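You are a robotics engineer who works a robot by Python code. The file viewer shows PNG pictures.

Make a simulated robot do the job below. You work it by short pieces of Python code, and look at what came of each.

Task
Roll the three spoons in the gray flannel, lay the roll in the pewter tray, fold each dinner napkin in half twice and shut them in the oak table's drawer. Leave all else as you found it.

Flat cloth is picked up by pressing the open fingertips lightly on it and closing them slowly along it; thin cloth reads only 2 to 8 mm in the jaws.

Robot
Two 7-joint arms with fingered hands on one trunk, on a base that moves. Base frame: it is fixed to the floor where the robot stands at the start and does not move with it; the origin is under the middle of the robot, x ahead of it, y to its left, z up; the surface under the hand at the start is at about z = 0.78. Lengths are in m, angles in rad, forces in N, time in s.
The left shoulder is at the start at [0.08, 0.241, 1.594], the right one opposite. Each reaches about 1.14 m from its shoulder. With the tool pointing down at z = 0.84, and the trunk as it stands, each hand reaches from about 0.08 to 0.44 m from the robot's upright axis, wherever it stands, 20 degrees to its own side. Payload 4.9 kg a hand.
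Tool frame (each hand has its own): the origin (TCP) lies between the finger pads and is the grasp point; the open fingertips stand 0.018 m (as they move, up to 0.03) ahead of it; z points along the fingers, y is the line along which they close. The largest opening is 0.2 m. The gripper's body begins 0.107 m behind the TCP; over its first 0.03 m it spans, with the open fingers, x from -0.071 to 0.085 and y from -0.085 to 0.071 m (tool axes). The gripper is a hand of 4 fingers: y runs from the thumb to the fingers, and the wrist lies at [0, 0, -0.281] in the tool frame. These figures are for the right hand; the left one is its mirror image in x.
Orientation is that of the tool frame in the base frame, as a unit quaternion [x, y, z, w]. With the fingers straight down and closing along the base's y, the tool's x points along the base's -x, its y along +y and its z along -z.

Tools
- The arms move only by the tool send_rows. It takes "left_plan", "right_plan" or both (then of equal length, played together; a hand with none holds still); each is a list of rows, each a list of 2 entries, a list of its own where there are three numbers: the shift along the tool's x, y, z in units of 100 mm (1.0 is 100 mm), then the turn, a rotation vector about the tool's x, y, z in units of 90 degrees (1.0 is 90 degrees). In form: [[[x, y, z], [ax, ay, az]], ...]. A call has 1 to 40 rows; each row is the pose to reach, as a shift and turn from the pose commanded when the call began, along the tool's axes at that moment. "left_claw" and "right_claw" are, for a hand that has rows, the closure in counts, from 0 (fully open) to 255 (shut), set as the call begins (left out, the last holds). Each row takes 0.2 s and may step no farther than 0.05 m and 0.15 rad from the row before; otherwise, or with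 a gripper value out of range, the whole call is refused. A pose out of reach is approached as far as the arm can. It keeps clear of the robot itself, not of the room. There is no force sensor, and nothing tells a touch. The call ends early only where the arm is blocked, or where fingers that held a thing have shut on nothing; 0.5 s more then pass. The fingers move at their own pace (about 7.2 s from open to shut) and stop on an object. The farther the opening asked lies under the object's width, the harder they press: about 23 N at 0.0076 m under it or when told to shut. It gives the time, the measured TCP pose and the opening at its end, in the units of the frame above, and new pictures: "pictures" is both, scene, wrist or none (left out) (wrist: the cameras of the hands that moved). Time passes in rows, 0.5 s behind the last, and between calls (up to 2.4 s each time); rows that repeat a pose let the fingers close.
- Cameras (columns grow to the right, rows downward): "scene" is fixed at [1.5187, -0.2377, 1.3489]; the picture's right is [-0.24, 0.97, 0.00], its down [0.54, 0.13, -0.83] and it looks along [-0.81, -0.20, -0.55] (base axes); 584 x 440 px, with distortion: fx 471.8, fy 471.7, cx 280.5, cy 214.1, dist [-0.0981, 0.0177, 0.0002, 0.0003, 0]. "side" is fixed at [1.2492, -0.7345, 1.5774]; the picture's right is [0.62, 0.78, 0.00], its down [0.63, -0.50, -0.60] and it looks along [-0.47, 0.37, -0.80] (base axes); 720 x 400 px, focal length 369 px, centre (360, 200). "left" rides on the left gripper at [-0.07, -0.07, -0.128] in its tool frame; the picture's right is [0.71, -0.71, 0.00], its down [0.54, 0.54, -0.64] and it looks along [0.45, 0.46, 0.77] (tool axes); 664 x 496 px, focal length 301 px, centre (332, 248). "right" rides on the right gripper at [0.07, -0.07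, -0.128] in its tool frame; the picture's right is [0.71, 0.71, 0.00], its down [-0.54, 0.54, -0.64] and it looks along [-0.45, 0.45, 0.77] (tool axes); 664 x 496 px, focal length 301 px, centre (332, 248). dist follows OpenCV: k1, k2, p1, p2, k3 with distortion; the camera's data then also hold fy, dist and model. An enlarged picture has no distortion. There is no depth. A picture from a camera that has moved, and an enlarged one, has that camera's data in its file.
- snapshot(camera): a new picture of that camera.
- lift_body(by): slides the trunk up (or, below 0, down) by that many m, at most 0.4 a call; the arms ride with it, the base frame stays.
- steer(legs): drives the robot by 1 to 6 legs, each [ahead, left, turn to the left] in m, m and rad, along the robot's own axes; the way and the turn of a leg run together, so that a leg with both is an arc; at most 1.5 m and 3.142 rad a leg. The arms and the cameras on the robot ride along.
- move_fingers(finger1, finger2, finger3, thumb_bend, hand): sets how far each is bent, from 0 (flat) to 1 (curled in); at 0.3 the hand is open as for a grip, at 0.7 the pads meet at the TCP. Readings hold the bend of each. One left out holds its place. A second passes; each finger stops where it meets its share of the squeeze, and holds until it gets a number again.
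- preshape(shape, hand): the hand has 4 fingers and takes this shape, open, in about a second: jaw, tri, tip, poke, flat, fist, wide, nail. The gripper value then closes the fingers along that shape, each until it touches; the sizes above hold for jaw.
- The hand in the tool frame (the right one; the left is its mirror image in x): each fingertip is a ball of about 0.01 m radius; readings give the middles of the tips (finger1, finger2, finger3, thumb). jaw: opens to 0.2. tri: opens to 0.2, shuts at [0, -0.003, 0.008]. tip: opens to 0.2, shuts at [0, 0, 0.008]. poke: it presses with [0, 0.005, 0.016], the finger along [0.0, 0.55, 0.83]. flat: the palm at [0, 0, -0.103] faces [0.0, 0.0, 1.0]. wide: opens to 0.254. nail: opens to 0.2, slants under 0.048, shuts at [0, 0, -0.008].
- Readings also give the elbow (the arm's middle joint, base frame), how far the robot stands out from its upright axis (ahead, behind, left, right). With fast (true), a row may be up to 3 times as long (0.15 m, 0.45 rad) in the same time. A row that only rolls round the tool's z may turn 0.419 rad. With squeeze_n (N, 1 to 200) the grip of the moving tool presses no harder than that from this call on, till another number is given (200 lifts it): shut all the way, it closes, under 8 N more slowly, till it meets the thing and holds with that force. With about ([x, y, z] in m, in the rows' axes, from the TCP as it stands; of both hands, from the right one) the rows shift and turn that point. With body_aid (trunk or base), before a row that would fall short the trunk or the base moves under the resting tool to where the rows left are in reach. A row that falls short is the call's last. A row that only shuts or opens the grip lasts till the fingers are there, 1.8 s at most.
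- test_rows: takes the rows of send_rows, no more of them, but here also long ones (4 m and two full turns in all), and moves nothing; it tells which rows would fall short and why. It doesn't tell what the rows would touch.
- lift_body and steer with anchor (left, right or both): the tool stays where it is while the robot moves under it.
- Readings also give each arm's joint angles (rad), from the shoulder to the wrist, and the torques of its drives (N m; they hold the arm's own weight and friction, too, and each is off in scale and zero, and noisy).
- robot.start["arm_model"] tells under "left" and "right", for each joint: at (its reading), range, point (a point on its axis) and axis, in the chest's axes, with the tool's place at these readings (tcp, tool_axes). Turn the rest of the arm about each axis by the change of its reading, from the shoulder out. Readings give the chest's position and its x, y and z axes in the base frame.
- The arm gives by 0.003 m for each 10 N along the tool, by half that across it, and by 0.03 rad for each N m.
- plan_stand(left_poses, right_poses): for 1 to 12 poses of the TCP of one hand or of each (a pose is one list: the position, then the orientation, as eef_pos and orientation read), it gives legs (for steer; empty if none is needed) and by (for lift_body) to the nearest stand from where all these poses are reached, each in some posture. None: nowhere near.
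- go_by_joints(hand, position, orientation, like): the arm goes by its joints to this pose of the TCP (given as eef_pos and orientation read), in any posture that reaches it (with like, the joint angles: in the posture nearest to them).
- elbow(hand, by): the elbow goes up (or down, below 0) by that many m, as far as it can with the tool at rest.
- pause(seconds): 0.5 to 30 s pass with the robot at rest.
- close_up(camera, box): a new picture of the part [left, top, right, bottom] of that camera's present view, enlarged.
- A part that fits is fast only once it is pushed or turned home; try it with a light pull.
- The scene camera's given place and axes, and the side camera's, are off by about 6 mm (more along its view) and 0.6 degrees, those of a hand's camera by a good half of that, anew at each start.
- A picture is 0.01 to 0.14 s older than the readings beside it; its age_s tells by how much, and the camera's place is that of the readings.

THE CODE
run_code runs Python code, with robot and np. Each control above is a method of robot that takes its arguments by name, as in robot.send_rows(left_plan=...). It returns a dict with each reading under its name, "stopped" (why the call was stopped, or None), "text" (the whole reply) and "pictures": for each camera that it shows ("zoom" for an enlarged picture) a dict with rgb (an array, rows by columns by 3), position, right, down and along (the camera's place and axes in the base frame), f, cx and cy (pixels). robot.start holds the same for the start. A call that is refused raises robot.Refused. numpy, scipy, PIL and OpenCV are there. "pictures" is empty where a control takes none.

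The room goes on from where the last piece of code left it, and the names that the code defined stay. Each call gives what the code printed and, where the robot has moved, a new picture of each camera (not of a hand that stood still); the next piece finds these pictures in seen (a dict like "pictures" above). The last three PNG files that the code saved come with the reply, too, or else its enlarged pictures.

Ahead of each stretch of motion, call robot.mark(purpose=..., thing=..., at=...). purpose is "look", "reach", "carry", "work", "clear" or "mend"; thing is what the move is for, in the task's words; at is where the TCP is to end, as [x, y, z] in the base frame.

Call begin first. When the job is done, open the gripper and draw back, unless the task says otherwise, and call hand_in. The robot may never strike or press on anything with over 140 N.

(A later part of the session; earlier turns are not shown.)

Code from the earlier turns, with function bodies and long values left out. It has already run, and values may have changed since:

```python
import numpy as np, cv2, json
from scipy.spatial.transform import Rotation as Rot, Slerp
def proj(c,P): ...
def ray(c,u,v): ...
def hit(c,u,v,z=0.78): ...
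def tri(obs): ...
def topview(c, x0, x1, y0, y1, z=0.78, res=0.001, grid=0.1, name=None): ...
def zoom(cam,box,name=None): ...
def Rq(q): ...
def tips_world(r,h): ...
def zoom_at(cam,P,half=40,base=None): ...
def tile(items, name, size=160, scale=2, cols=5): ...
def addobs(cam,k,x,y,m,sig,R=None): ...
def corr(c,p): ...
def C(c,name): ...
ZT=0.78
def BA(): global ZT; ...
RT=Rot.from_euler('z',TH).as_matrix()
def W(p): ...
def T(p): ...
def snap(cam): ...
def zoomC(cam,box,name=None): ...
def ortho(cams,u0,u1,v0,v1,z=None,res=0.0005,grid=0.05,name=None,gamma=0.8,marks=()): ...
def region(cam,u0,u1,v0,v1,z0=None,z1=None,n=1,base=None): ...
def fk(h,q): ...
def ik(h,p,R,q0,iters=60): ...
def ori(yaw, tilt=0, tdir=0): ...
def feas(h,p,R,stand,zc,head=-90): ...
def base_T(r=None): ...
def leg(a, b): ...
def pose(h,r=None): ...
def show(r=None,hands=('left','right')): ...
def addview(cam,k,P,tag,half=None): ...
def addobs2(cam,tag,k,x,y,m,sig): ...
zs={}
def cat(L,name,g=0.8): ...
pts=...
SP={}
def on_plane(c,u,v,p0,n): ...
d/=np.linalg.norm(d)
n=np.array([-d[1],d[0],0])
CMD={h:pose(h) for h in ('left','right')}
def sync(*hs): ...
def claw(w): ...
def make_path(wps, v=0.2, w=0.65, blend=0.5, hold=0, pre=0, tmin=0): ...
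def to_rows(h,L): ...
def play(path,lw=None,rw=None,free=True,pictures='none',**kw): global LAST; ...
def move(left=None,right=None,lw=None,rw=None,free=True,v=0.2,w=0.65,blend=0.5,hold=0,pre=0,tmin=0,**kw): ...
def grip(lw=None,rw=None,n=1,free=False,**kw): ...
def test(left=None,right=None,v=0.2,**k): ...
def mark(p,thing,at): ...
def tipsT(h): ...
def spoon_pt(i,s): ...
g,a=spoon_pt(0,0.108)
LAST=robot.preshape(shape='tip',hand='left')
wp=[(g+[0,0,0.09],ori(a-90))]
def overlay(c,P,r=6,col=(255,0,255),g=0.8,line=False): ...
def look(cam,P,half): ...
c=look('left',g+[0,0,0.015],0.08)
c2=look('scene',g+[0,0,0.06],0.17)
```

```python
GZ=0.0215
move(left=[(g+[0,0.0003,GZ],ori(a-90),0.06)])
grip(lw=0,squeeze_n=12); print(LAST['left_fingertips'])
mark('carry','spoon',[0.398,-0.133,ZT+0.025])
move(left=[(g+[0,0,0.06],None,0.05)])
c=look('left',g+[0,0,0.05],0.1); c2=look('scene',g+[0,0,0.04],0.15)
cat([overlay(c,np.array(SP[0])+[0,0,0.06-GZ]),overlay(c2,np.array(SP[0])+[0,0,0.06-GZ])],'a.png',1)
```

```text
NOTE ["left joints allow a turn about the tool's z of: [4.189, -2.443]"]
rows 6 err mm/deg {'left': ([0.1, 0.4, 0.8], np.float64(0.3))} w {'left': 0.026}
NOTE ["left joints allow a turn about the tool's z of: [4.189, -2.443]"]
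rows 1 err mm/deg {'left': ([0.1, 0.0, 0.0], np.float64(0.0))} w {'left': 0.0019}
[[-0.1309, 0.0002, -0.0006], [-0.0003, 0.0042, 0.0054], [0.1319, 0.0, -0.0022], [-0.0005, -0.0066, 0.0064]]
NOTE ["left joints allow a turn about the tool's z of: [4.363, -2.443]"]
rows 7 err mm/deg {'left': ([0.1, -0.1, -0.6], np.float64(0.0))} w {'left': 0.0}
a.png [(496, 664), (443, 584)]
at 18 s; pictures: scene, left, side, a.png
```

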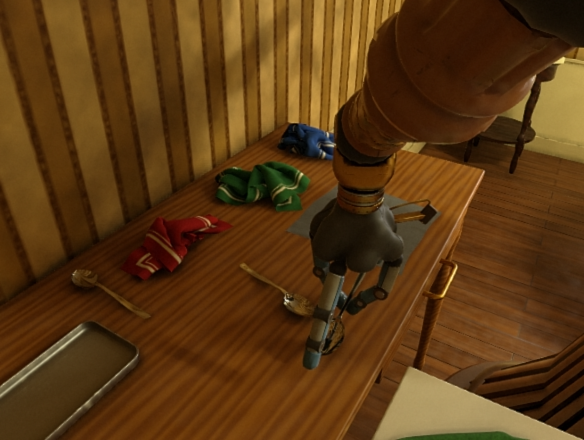

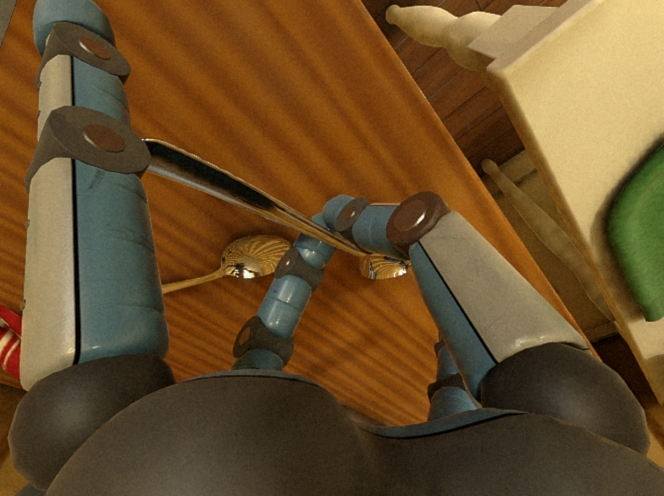

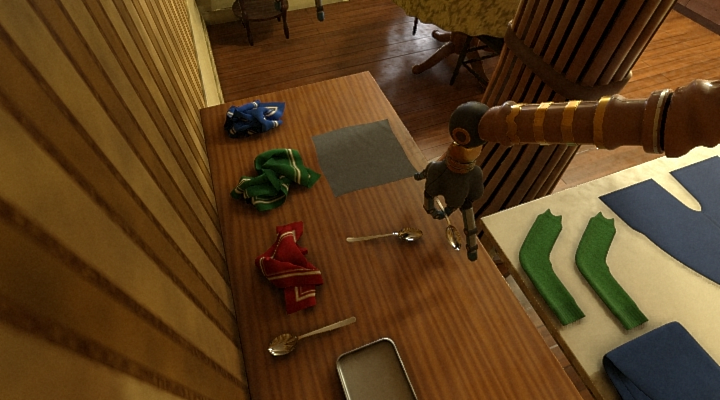

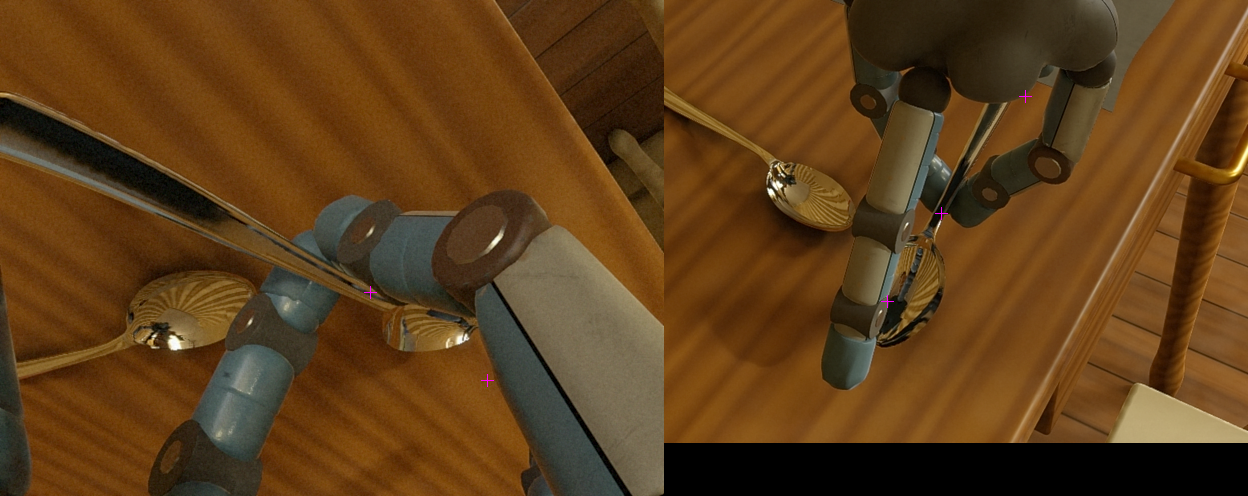

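```python
print(LAST['left_fingertips'],LAST['left_bend']); show(hands=['left'])
c=look('side',g+[0.02,0,0.05],0.14); c2=look('scene',g+[0.04,0,0.03],0.09); c3=snap('left'); c4=snap('right')
cat([overlay(c,SP[0]),overlay(c2,SP[0])],'a.png',1)
cat([overlay(c3,SP[0]),overlay(look('left',g+[0.04,0,0.03],0.05),SP[0])],'b.png',1)
```

```text
[[-0.1274, 0.0, 0.0013], [0.0005, 0.0048, 0.0059], [0.126, -0.0003, 0.0017], [-0.0004, -0.0062, 0.0066]] [0.17, 0.72, 0.19, 0.7]
t 18.4 stopped None base [ 0.369  0.351 -1.587] chest z 1.5936
left [ 0.6838 -0.0713  0.8386] y [ 0.05 -1.    0.  ] z [ 0. -0. -1.] w 0.0 tip q [ 1.3   1.08 -2.42  1.85  0.74 -1.04  1.09] elb [0.96 0.13 1.36]
a.png [(400, 720), (443, 584)]
b.png [(496, 664), (496, 664)]
at 18 s; pictures: a.png, b.png
```

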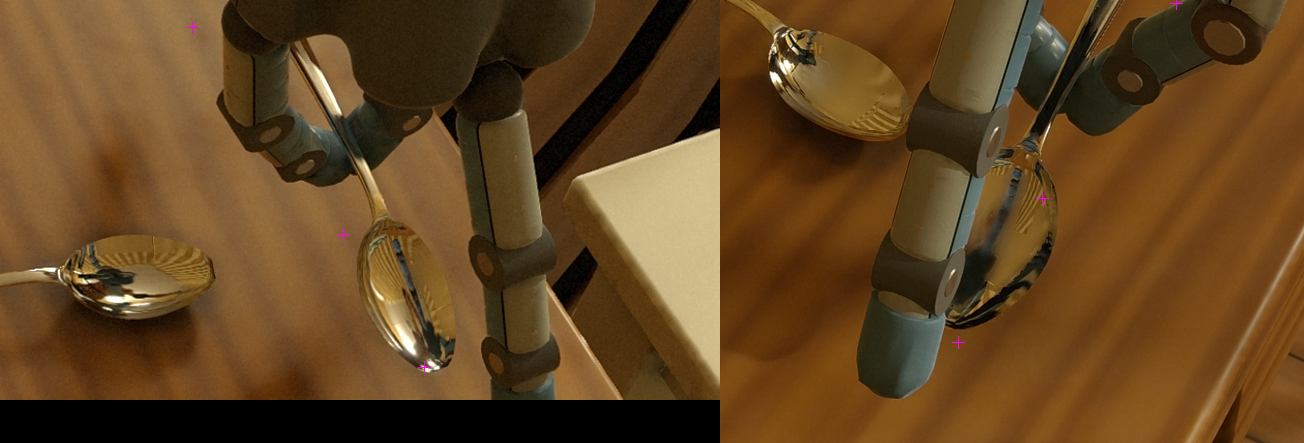

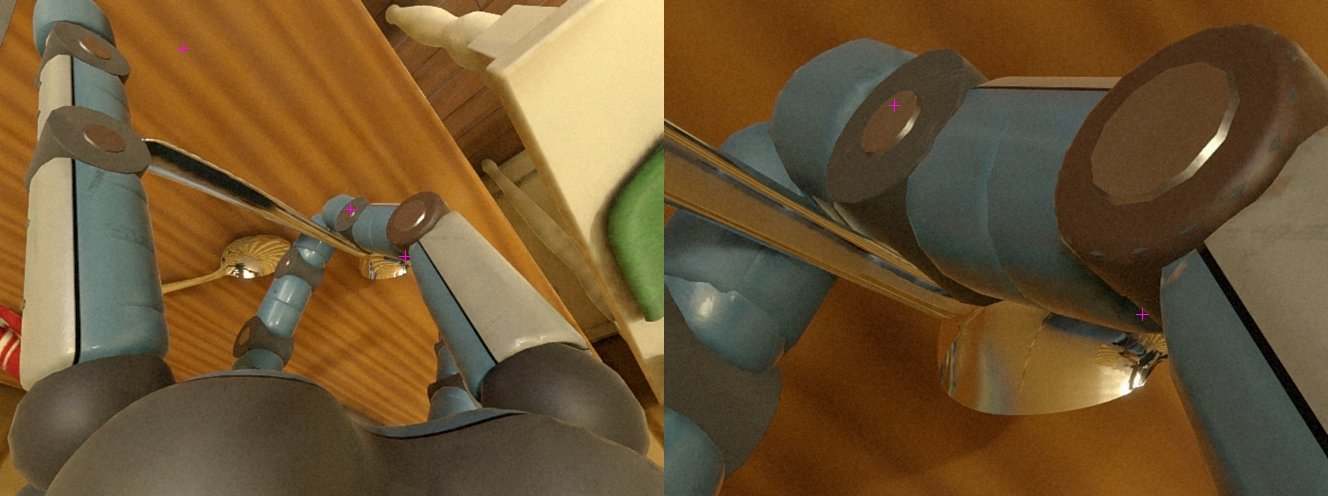

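```python
def tr(*obs):
    P,e=tri(list(obs)); p=T(P); print(np.round(p-[0,0,ZT],4),'err',round(max(e)*1000,1)); return p
tipb=tr((c,432,372),(c2,950-720,326)); neck=tr((c,381,218),(c2,1030-720,148))
p=on_plane(c3,140,150,pose('left')[0],pose('left')[1][:,1]); print(p-[0,0,ZT])
print(tipsT('left')-[0,0,ZT])
```

```text
[ 0.7685 -0.0697  0.0238] err 1.7
[ 0.7162 -0.0701  0.0544] err 0.5
[ 0.59871726 -0.07512128  0.09537661]
[[ 0.5565056  -0.07722903  0.05803881]
 [ 0.68449392 -0.07611016  0.05352788]
 [ 0.80961928 -0.06517873  0.05777637]
 [ 0.68308527 -0.06516657  0.05278383]]
at 18 s; pictures: none, as the robot has not moved
```

```python
VS=-0.133
mark('carry','spoon',[0.387,VS,ZT+0.0225])
move(left=[([0.57,-0.078,ZT+0.066],None),([0.387,VS,ZT+0.062],ori(-90.6)),([0.387,VS,ZT+0.0225],None,0.04)],v=0.12,blend=0.7)
c=look('side',[0.39,VS,ZT+0.02],0.22); c2=look('scene',[0.42,VS,ZT+0.02],0.14)
cat([c['rgb'],c2['rgb']],'a.png')
```

```text
NOTE ["left joints allow a turn about the tool's z of: [4.712, -2.443]", 'stopped in row 11 (left hand): the held thing left the tool; the commanded pose is now the measured one']
rows 22 err mm/deg {'left': ([103.7, 31.7, 42.0], np.float64(1.8))} w {'left': 0.0}
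t 20.9 stopped stopped in row 11 (left hand): the held thing left the tool; the commanded pose is now the measured one base [ 0.369  0.351 -1.587] chest z 1.5934
left [ 0.4907 -0.1013  0.8437] y [ 0.02 -1.    0.  ] z [ 0.01 -0.   -1.  ] w 0.0 tip q [ 0.96  0.84 -2.21  1.79  0.67 -1.28  1.26] elb [0.84 0.05 1.28]
right [-0.1199 -0.1571  1.0048] y [ 1.   -0.02 -0.  ] z [-0.  0. -1.] w 0.1999 jaw q [-0.65  0.6   1.59  1.87 -0.62 -1.8  -2.68] elb [0.24 0.05 1.23]
Traceback (most recent call last):
  File "code18", line 4, in <module>
    move(left=[([0.57,-0.078,ZT+0.066],None),([0.387,VS,ZT+0.062],ori(-90.6)),([0.387,VS,ZT+0.0225],None,0.04)],v=0.12,blend=0.7)
    ~~~~^^^^^^^^^^^^^^^^^^^^^^^^^^^^^^^^^^^^^^^^^^^^^^^^^^^^^^^^^^^^^^^^^^^^^^^^^^^^^^^^^^^^^^^^^^^^^^^^^^^^^^^^^^^^^^^^^^^^^^^^^
  File "code13", line 51, in move
    return play(make_path(wps,v,w,blend,hold,pre,tmin),lw,rw,free,**kw)
  File "code13", line 46, in play
    if bad: sync(*hs); show(); raise RuntimeError(f"stopped: {LAST['stopped']}")
                               ^^^^^^^^^^^^^^^^^^^^^^^^^^^^^^^^^^^^^^^^^^^^^^^^^
RuntimeError: stopped: stopped in row 11 (left hand): the held thing left the tool; the commanded pose is now the measured one
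at 21 s; pictures: scene, left, side
```

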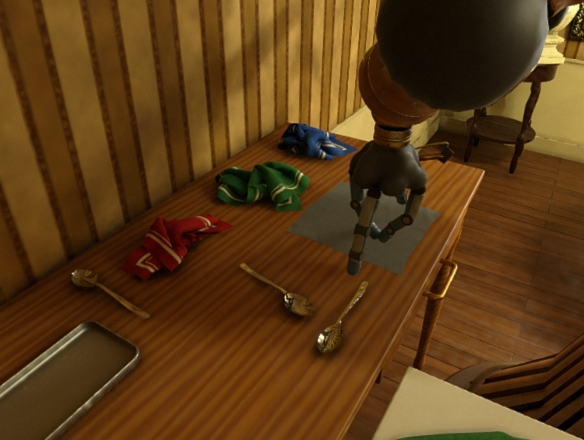

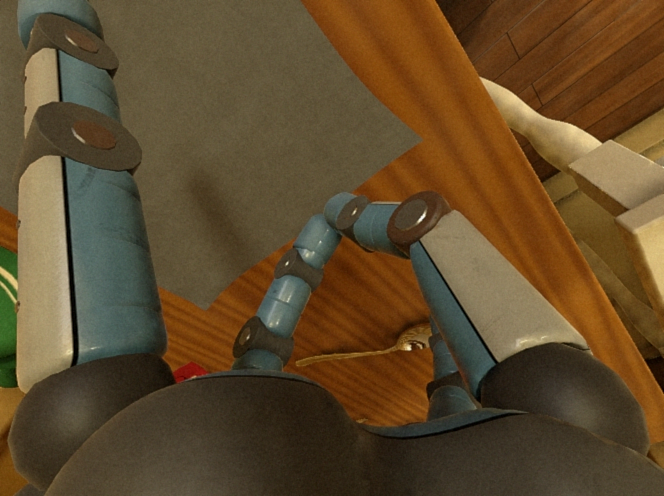

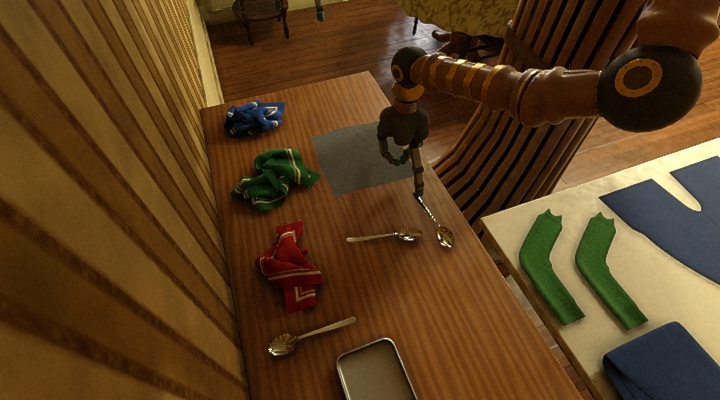

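```python
ca=look('scene',[0.66,-0.08,ZT+0.01],0.12); cb=look('side',[0.66,-0.08,ZT+0.01],0.17)
cat([ca['rgb'],cb['rgb']],'a.png')
```

```text
a.png [(443, 584), (400, 720)]
at 21 s; pictures: a.png
```

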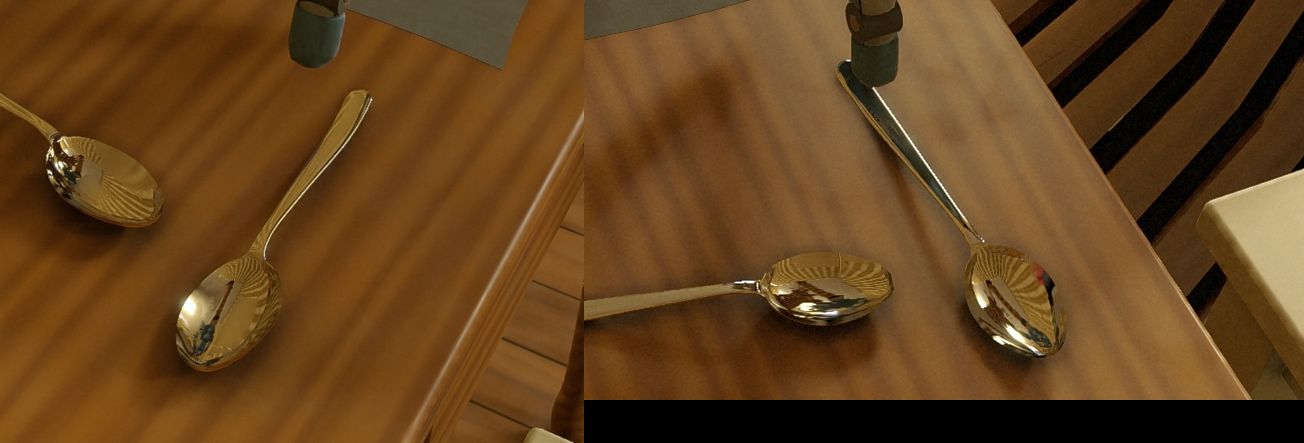

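```python
SP[0]=[tr((ca,362,91),(cb,259,62)),tr((ca,256,256),(cb,394,246)),tr((ca,198,367),(cb,462,356))]
g,a=spoon_pt(1,0.155); print(g,a)
mark('reach','spoon',g+[0,0,0.021])
LAST=robot.preshape(shape='jaw',hand='left'); sync()
move(left=[(g+[-0.02,0.005,0.085],ori(a-135)),(g+[0,0,0.058],None,0.1)],lw=0.074,tmin=3.6,squeeze_n=7)
print(LAST['left_fingertips']); 
c=look('left',g+[0,0,0.015],0.09); c2=look('scene',g+[0,0,0.04],0.15)
tp=tipsT('left'); tp[:,2]=ZT+0.013
cat([overlay(c,SP[1]+list(tp)),overlay(c2,tp)],'a.png',1)
```

```text
[ 0.5658 -0.0881  0.0053] err 0.0
[ 0.6922 -0.0799  0.0157] err 0.2
[ 0.7514 -0.0754  0.0103] err 0.6
[ 0.68401834 -0.15766528  0.77919145] 74.42601971933682
NOTE ["left joints allow a turn about the tool's z of: [4.712, -2.269]"]
rows 18 err mm/deg {'left': ([0.5, 0.1, 0.4], np.float64(0.4))} w {'left': 0.0744}
[[-0.0457, 0.0, 0.0079], [-0.0007, 0.0464, 0.0083], [0.046, 0.0004, 0.0086], [0.0006, -0.0466, 0.008]]
a.png [(496, 664), (443, 584)]
at 26 s; pictures: scene, left, side, a.png
```

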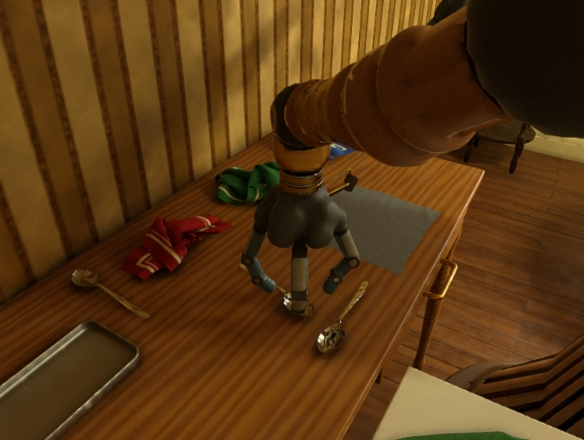

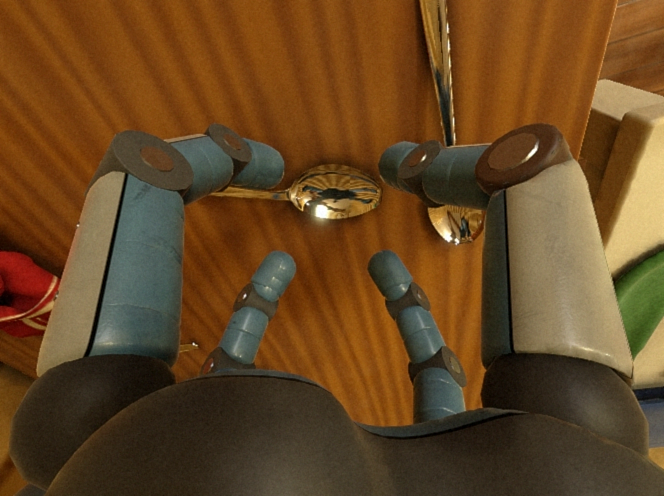

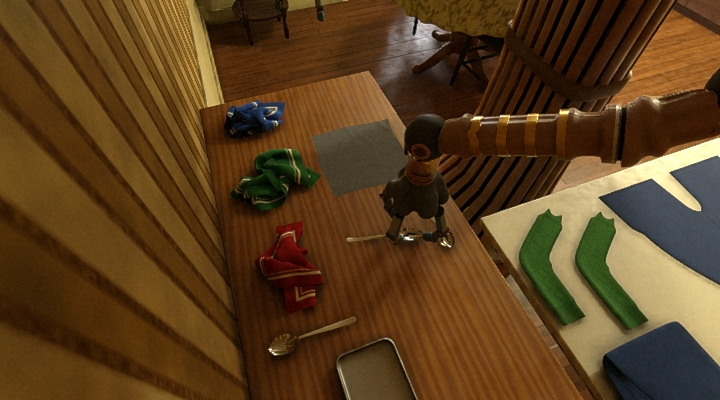

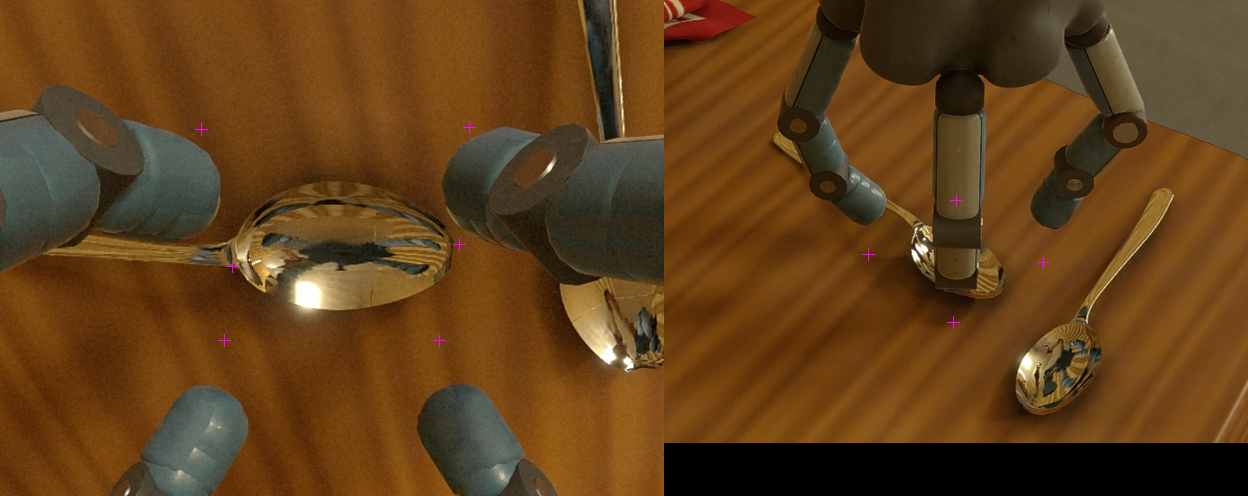

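```python
GZ=0.0205
move(left=[(g+[0,0,GZ],ori(a-135),0.06)])
grip(lw=0.034,squeeze_n=7); print(LAST['left_fingertips'])
mark('carry','spoon',[0.445,VS,ZT+0.023])
move(left=[(g+[0,0,0.05],None,0.05)]); print(LAST['left_fingertips'])
c=look('left',g+[0,0,0.04],0.12); c2=look('scene',g+[0,-0.05,0.04],0.15)
cat([overlay(c,np.array(SP[1])+[0,0,0.05-GZ]),overlay(c2,np.array(SP[1])+[0,0,0.05-GZ])],'a.png',1)
```

```text
NOTE ["left joints allow a turn about the tool's z of: [4.712, -2.443]"]
rows 6 err mm/deg {'left': ([0.0, 0.2, 0.5], np.float64(0.4))} w {'left': 0.0744}
NOTE ["left joints allow a turn about the tool's z of: [4.712, -2.443]"]
rows 1 err mm/deg {'left': ([-0.5, -0.8, -0.3], np.float64(0.0))} w {'left': 0.0422}
[[-0.0228, -0.0003, 0.0035], [-0.0003, 0.0224, 0.0036], [0.022, 0.0, 0.0048], [-0.0004, -0.0249, 0.0044]]
NOTE ["left joints allow a turn about the tool's z of: [4.712, -2.269]"]
rows 6 err mm/deg {'left': ([0.0, -1.0, -0.3], np.float64(0.0))} w {'left': 0.0378}
[[-0.0231, -0.0004, 0.0063], [-0.0002, 0.024, 0.0056], [0.0226, 0.0005, 0.0052], [0.0, -0.0257, 0.0079]]
a.png [(496, 664), (443, 584)]
at 30 s; pictures: scene, left, side, a.png
```

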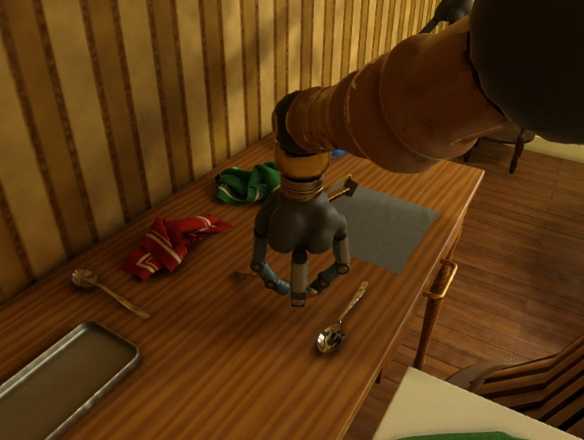

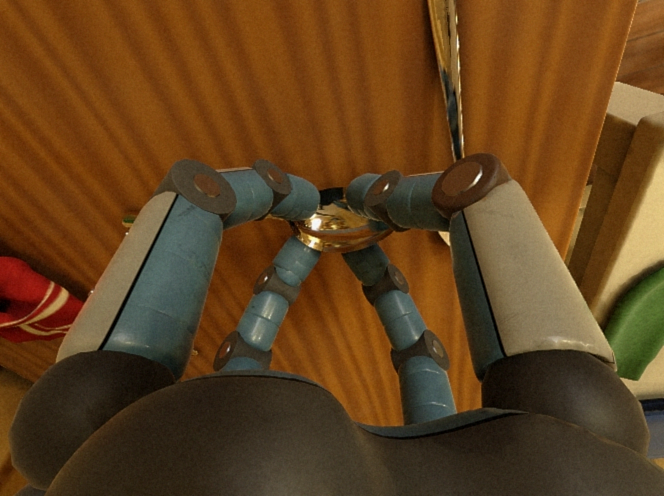

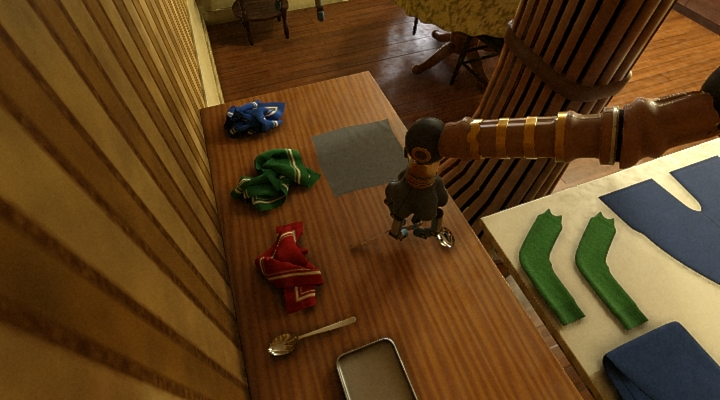

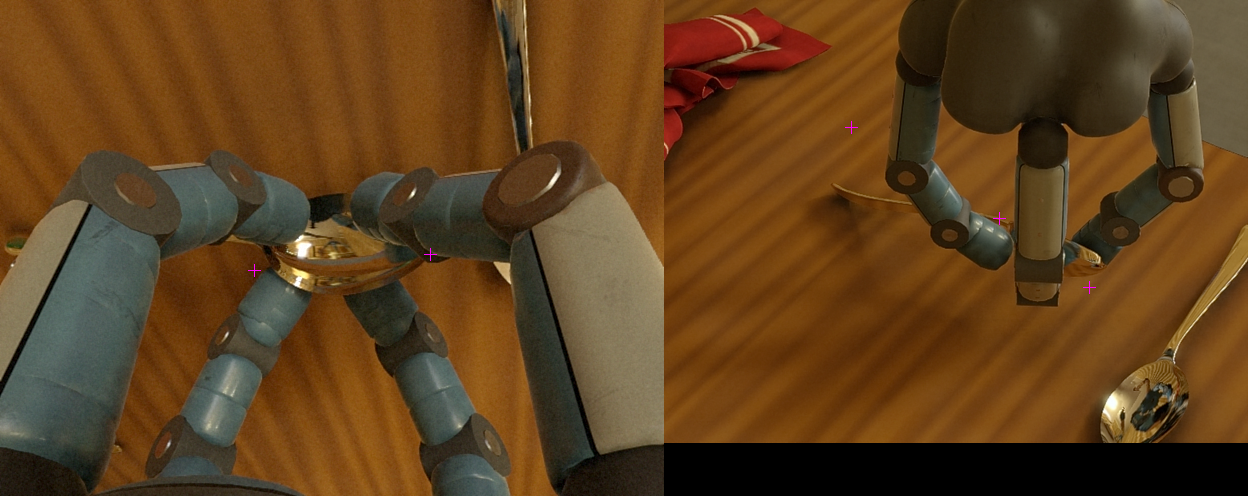

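```python
ca=look('scene',[0.67,-0.20,ZT+0.03],0.12); cb=look('side',[0.67,-0.2,ZT+0.02],0.14); cl=look('left',g+[0,0,0.045],0.05)
cat([ca['rgb'],cb['rgb']],'a.png',0.7); cat([cl['rgb'],look('scene',[0.684,-0.157,ZT+0.045],0.05)['rgb']],'b.png',0.7)
print(LAST['left_bend'],LAST['left_joint torques'])
```

```text
a.png [(443, 584), (400, 720)]
b.png [(496, 664), (443, 584)]
[0.66, 0.65, 0.66, 0.63] [-0.99, 20.9, 10.24, 5.77, 0.22, 0.0, -0.01]
at 30 s; pictures: a.png, b.png
```

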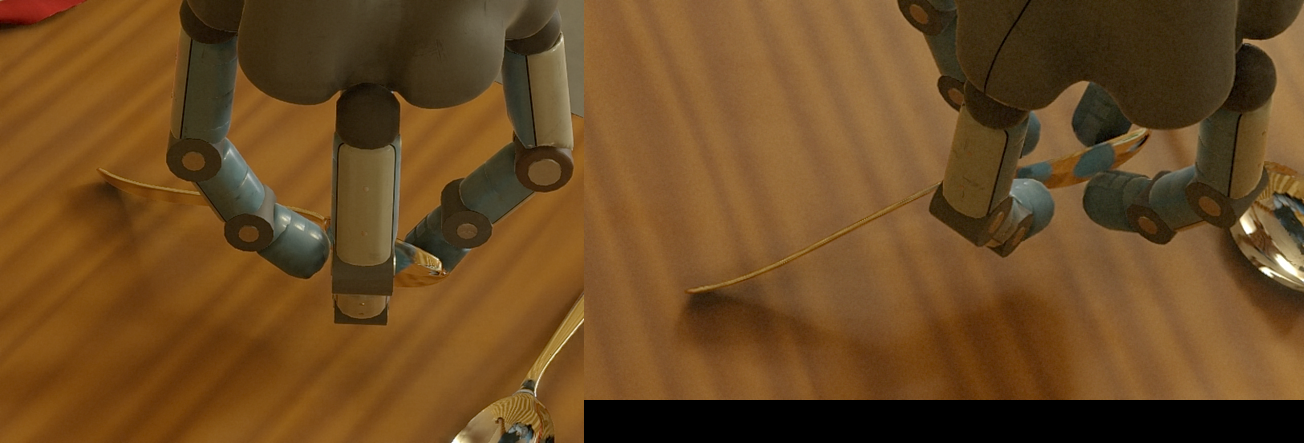

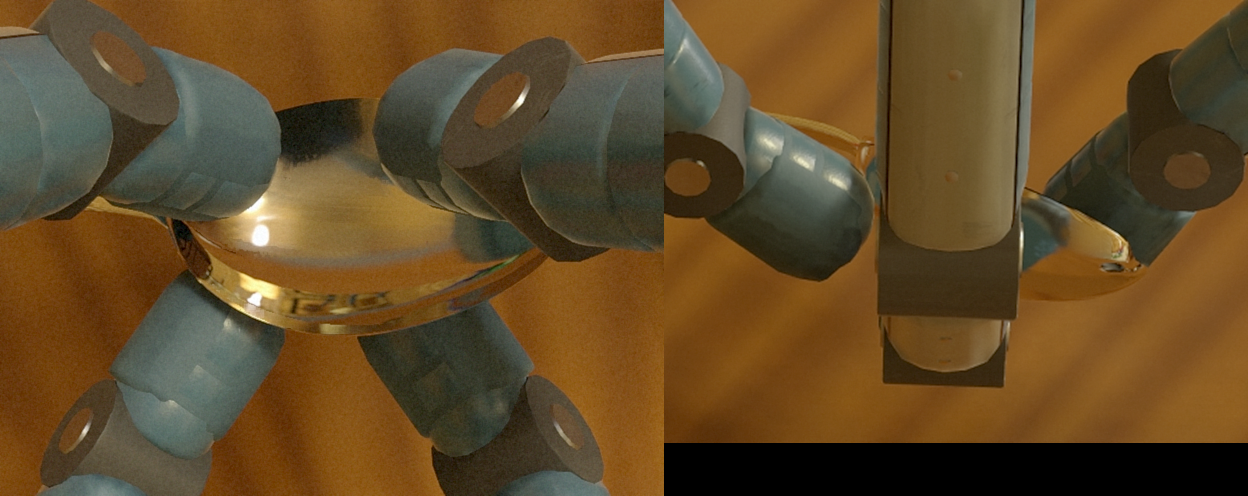

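```python
grip(lw=0.016,squeeze_n=7); print(LAST['left_fingertips'])
move(left=[(g+[0,0,0.075],None,0.05)]); print(LAST['left_fingertips'])
ca=look('scene',[0.67,-0.20,ZT+0.05],0.12); cb=look('side',[0.67,-0.2,ZT+0.04],0.14); cl=look('left',g+[0,0,0.07],0.06)
cat([ca['rgb'],cb['rgb']],'a.png',0.7); cat([cl['rgb']],'b.png',0.7)
```

```text
NOTE ["left joints allow a turn about the tool's z of: [4.712, -2.269]"]
rows 1 err mm/deg {'left': ([0.0, 0.0, -0.1], np.float64(0.0))} w {'left': 0.036}
[[-0.0231, -0.0004, 0.0063], [0.0, 0.0241, 0.0058], [0.023, -0.0004, 0.0062], [0.0, -0.0257, 0.0079]]
NOTE ["left joints allow a turn about the tool's z of: [4.712, -2.269]", 'stopped in row 6 (left hand): the held thing left the tool; the commanded pose is now the measured one']
rows 6 err mm/deg {'left': ([-0.5, 0.5, 0.1], np.float64(0.0))} w {'left': 0.0195}
t 32.5 stopped stopped in row 6 (left hand): the held thing left the tool; the commanded pose is now the measured one base [ 0.369  0.351 -1.587] chest z 1.5932
left [ 0.6836 -0.1572  0.8543] y [ 0.49 -0.87  0.  ] z [-0.   -0.01 -1.  ] w 0.0195 jaw q [ 1.3   0.94 -2.16  1.72  0.8  -1.2   1.31] elb [0.93 0.13 1.31]
right [-0.1186 -0.1569  1.0055] y [ 1.   -0.02 -0.  ] z [-0.  0. -1.] w 0.1999 jaw q [-0.65  0.6   1.59  1.87 -0.62 -1.8  -2.68] elb [0.24 0.05 1.23]
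Traceback (most recent call last):
  File "code23", line 3, in <module>
    move(left=[(g+[0,0,0.075],None,0.05)]); print(LAST['left_fingertips'])
    ~~~~^^^^^^^^^^^^^^^^^^^^^^^^^^^^^^^^^^
  File "code13", line 51, in move
    return play(make_path(wps,v,w,blend,hold,pre,tmin),lw,rw,free,**kw)
  File "code13", line 46, in play
    if bad: sync(*hs); show(); raise RuntimeError(f"stopped: {LAST['stopped']}")
                               ^^^^^^^^^^^^^^^^^^^^^^^^^^^^^^^^^^^^^^^^^^^^^^^^^
RuntimeError: stopped: stopped in row 6 (left hand): the held thing left the tool; the commanded pose is now the measured one
at 33 s; pictures: scene, left, side
```

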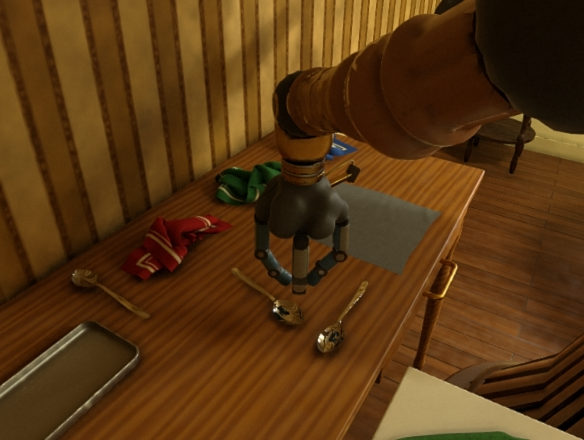

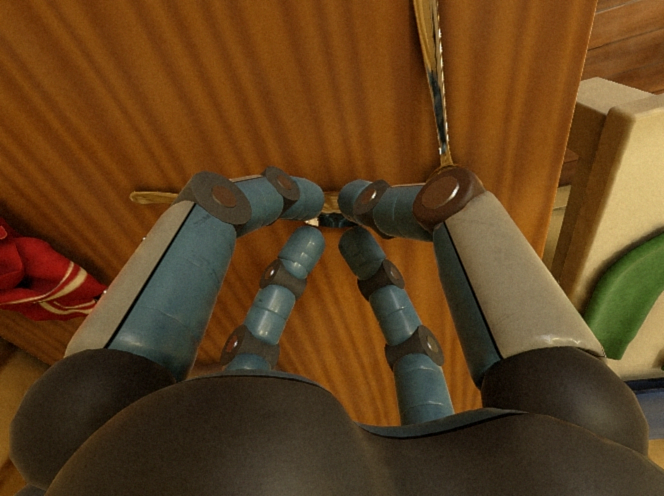

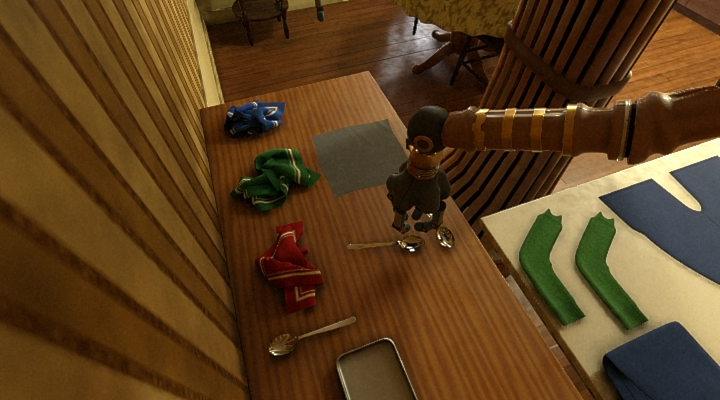

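```python
ca=look('scene',[0.69,-0.21,ZT+0.01],0.12); cb=look('side',[0.69,-0.21,ZT+0.01],0.15)
cat([ca['rgb'],cb['rgb']],'a.png')
```

```text
a.png [(443, 584), (400, 720)]
at 33 s; pictures: a.png
```

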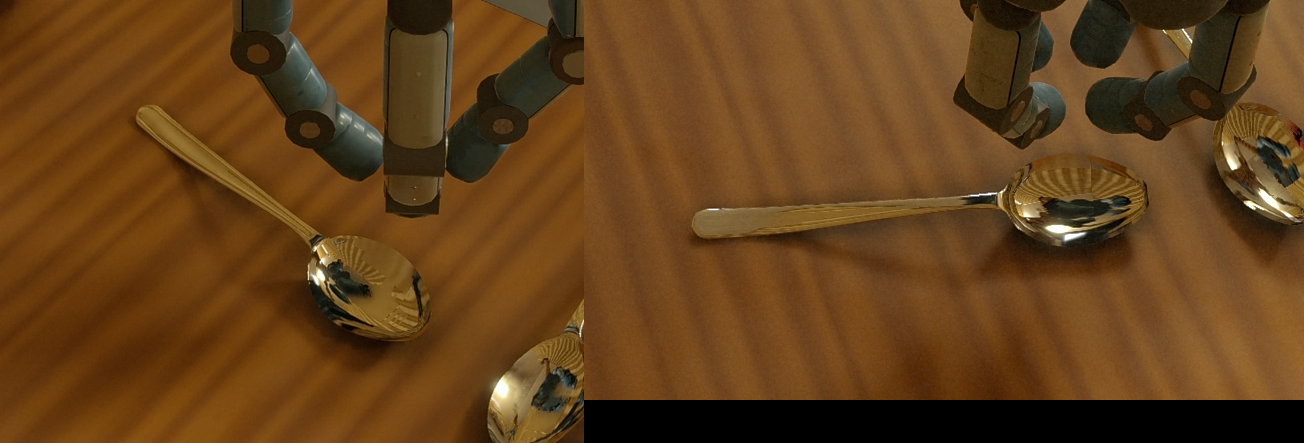

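```python
SP[1]=[tr((ca,140,108),(cb,108,225)),tr((ca,316,241),(cb,419,201)),tr((ca,423,329),(cb,563,194))]
g,a=spoon_pt(0,0.114); print(g,a)
mark('mend','spoon',g+[0,0,0.016])
LAST=robot.preshape(shape='nail',hand='left'); sync(); print(LAST['left_fingertips'],LAST['left_gripper_width'])
move(left=[(g+[0,0,0.05],ori(a-90))],lw=0.016,tmin=2.0)
print(LAST['left_fingertips'],LAST['left_gripper_width'])
```

```text
[ 0.6623 -0.3116  0.0047] err 0.4
[ 0.7035 -0.1899  0.0181] err 0.2
[ 0.7188 -0.131   0.0138] err 0.4
[ 0.67952777 -0.08029965  0.77919145] 3.912012032764419
[[-0.1412, -0.0001, -0.0085], [0.0004, 0.1035, 0.0114], [0.1414, -0.0005, -0.0097], [0.0003, -0.1047, 0.0105]] 0.1888
NOTE ["left joints allow a turn about the tool's z of: [4.363, -2.443]"]
rows 10 err mm/deg {'left': ([0.1, -0.3, 0.2], np.float64(0.3))} w {'left': 0.049}
[[-0.1459, 0.0, -0.0127], [-0.0004, 0.0291, -0.0071], [0.1469, 0.0007, -0.0127], [-0.0002, -0.0393, 0.0]] 0.049
at 36 s; pictures: scene, left, side
```

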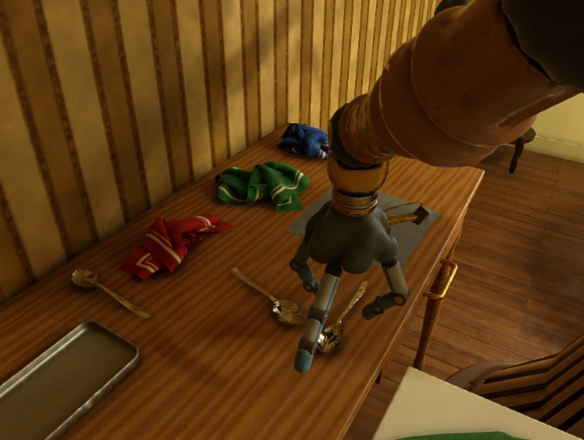

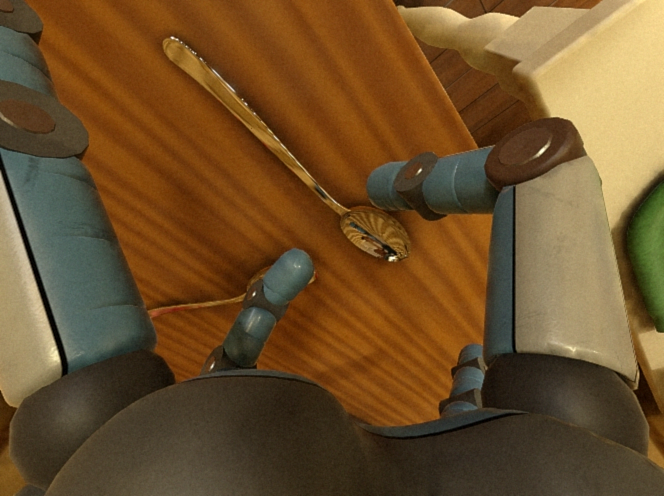

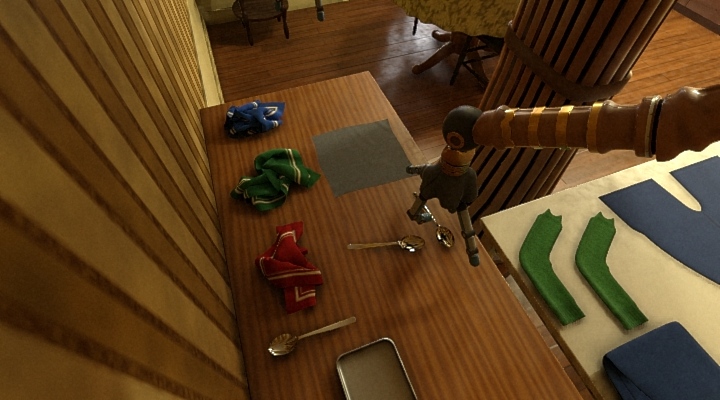

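```python
move(left=[(g+[0,0,0.036],ori(a-90))],tmin=1.0)
print(LAST['left_fingertips'],LAST['left_gripper_width'],LAST['left_bend'])
cl=look('left',g+[0,0,0.028],0.06); ca=look('scene',g+[0,0,0.035],0.08); cb=look('side',g+[0,0,0.035],0.11)
cat([overlay(cl,[g+[0,0,0.016]]+list(tipsT('left'))),overlay(ca,[g+[0,0,0.016]]+list(tipsT('left')))],'a.png',1); cat([cb['rgb']],'b.png',0.7)
```

```text
NOTE ["left joints allow a turn about the tool's z of: [4.363, -2.443]"]
rows 5 err mm/deg {'left': ([0.8, 0.1, 0.2], np.float64(0.3))} w {'left': 0.0161}
[[-0.1456, -0.0007, -0.0149], [0.0003, 0.0183, -0.0079], [0.1469, 0.0007, -0.0127], [-0.0009, -0.0175, -0.0079]] 0.0161 [0.0, 0.72, 0.0, 0.62]
a.png [(496, 664), (443, 584)]
b.png [(400, 720)]
at 38 s; pictures: scene, left, side, a.png, b.png
```

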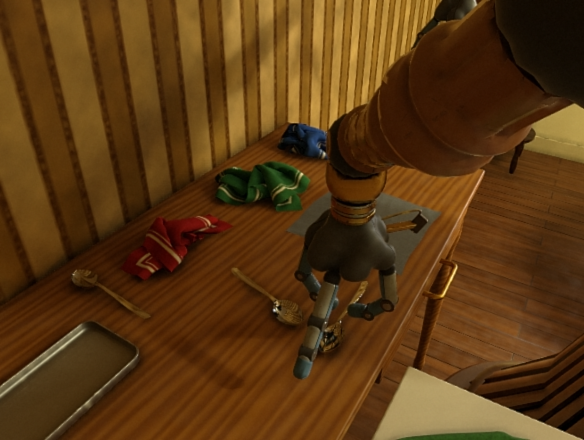

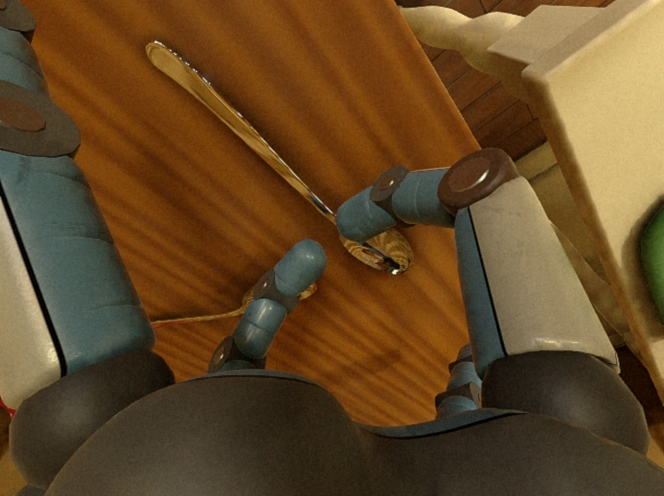

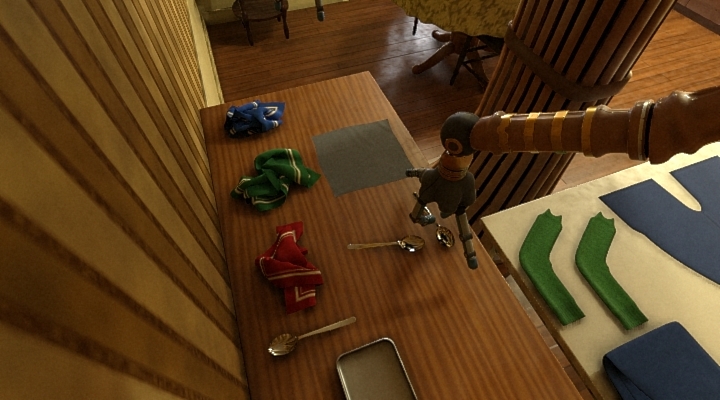

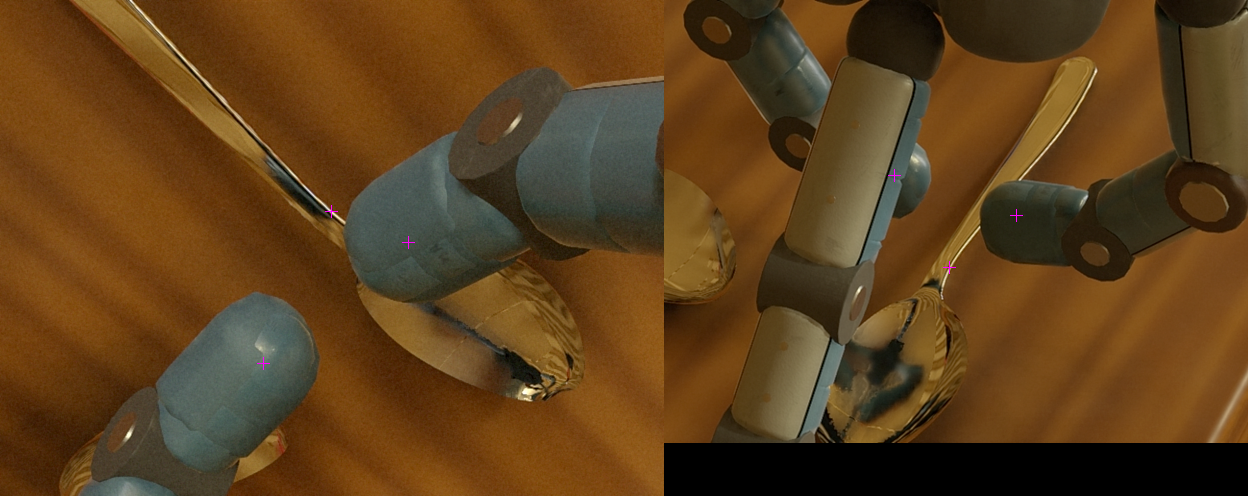

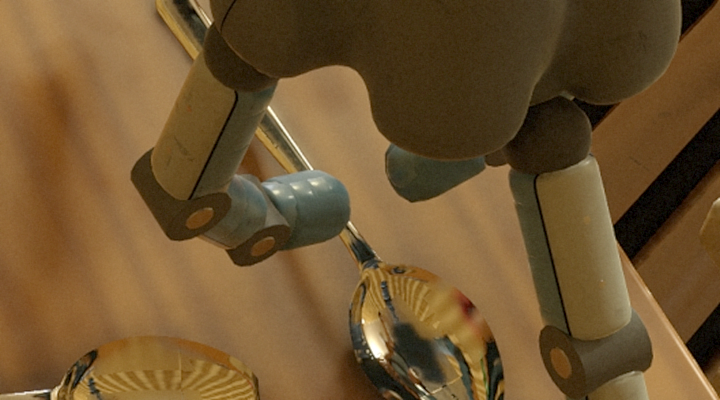

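```python
GZ=0.0125; g=g+[0,-0.0018,0]
move(left=[(g+[0,0,GZ],ori(a-90),0.05)])
grip(lw=0,squeeze_n=5); print(LAST['left_fingertips'],LAST['left_bend'])
move(left=[(g+[0,0,GZ+0.02],None,0.035)]); print(LAST['left_fingertips'],LAST['left_bend'])
E=np.array(SP[0])+[0,-0.0018,0.02]
cl=look('left',g+[0,0,0.03],0.09); ca=look('scene',g+[0,0,0.03],0.10); cb=look('side',g+[0,0,0.03],0.15)
cat([overlay(cl,E),overlay(ca,E)],'a.png',1); cat([overlay(cb,E)],'b.png',1)
```

```text
NOTE ["left joints allow a turn about the tool's z of: [4.189, -2.443]"]
rows 5 err mm/deg {'left': ([-0.2, 0.1, -0.5], np.float64(0.3))} w {'left': 0.0161}
NOTE ["left joints allow a turn about the tool's z of: [4.189, -2.443]"]
rows 1 err mm/deg {'left': ([-0.1, -0.1, 0.4], np.float64(0.1))} w {'left': 0.0019}
[[-0.1415, -0.0004, -0.0089], [0.0007, 0.0097, -0.0085], [0.1431, 0.0, -0.0098], [0.0004, -0.0105, -0.0086]] [0.0, 0.75, 0.0, 0.65]
NOTE ["left joints allow a turn about the tool's z of: [4.363, -2.443]"]
rows 6 err mm/deg {'left': ([0.4, -0.3, 0.0], np.float64(0.0))} w {'left': 0.0}
[[-0.1221, -0.0005, 0.0033], [0.0006, 0.0088, -0.0081], [0.1214, -0.0007, 0.0034], [0.0001, -0.0073, -0.0095]] [0.22, 0.75, 0.22, 0.65]
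a.png [(496, 664), (443, 584)]
b.png [(400, 720)]
at 42 s; pictures: scene, left, side, a.png, b.png
```

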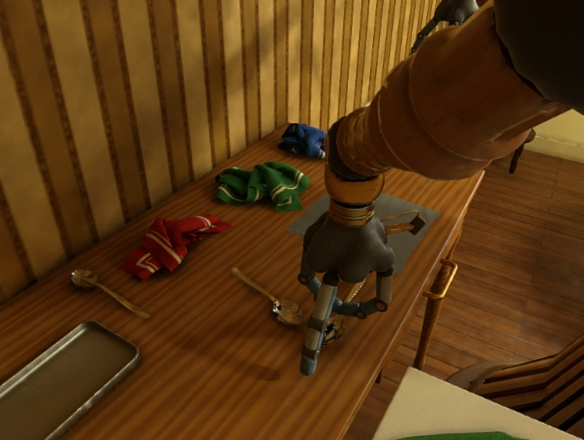

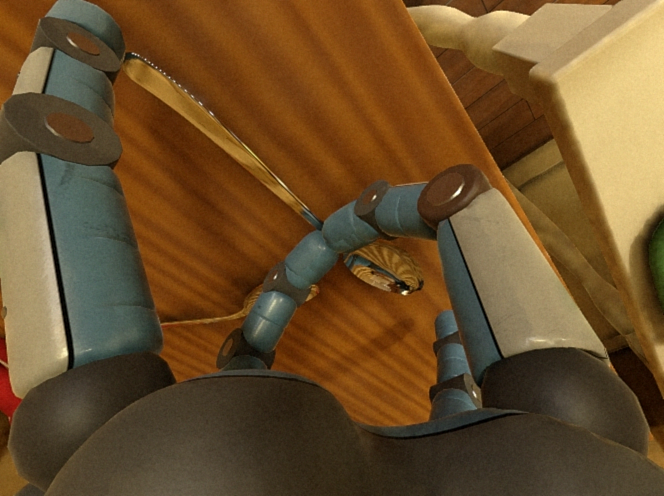

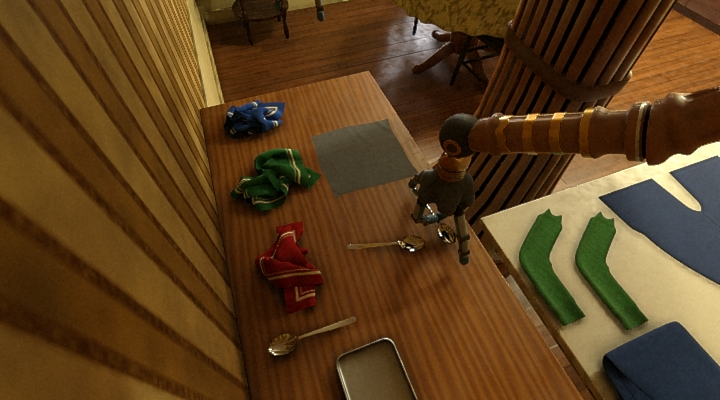

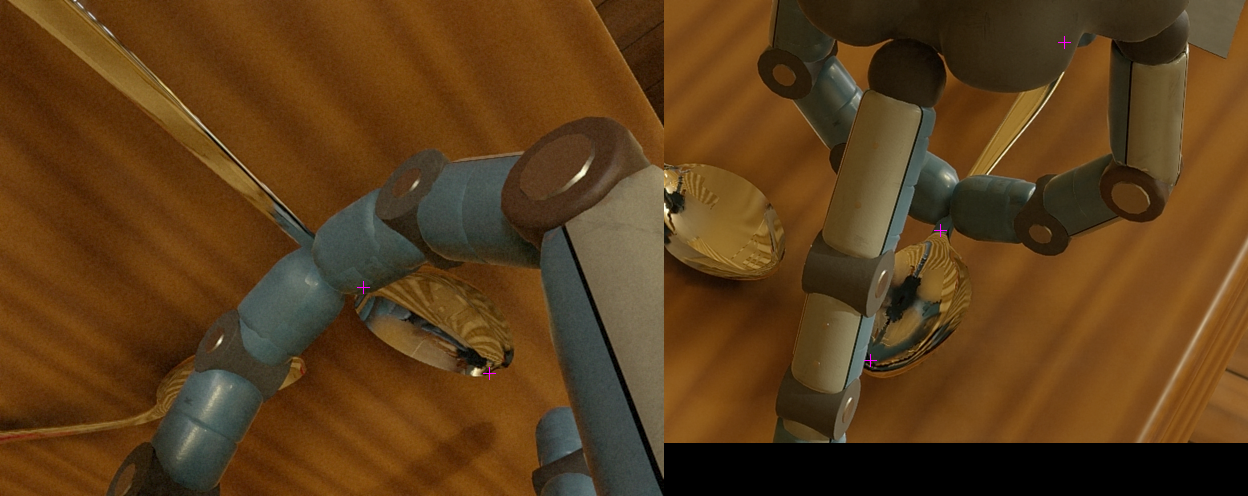

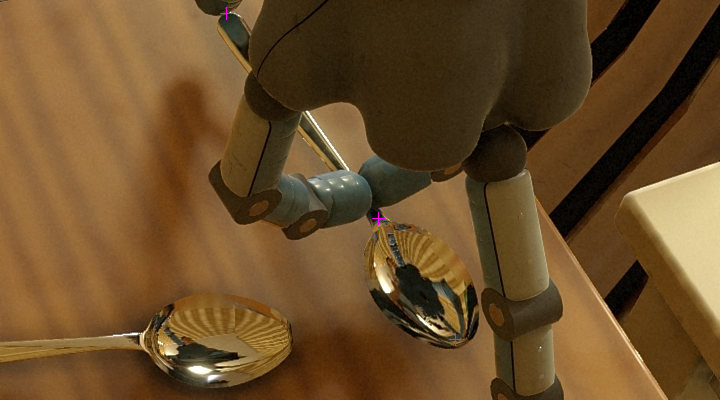

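```python
mark('carry','spoon',[0.404,VS,ZT+0.017])
move(left=[([0.60,-0.09,ZT+0.042],None),([0.404,VS,ZT+0.04],ori(-90.6)),([0.404,VS,ZT+0.017],None,0.04)],v=0.13,blend=0.7)
cl=look('left',[0.404,VS,ZT+0.015],0.12); ca=look('scene',[0.42,VS,ZT+0.02],0.13)
cat([cl['rgb'],ca['rgb']],'a.png'); print(LAST['left_fingertips'])
```

```text
NOTE ["left joints allow a turn about the tool's z of: [4.712, -3.316]"]
rows 18 err mm/deg {'left': ([0.2, -0.7, 0.5], np.float64(0.4))} w {'left': 0.0}
a.png [(496, 664), (443, 584)]
[[-0.1221, -0.0005, 0.0033], [0.0006, 0.0088, -0.0081], [0.1214, -0.0007, 0.0034], [0.0001, -0.0073, -0.0095]]
at 47 s; pictures: scene, left, side, a.png
```

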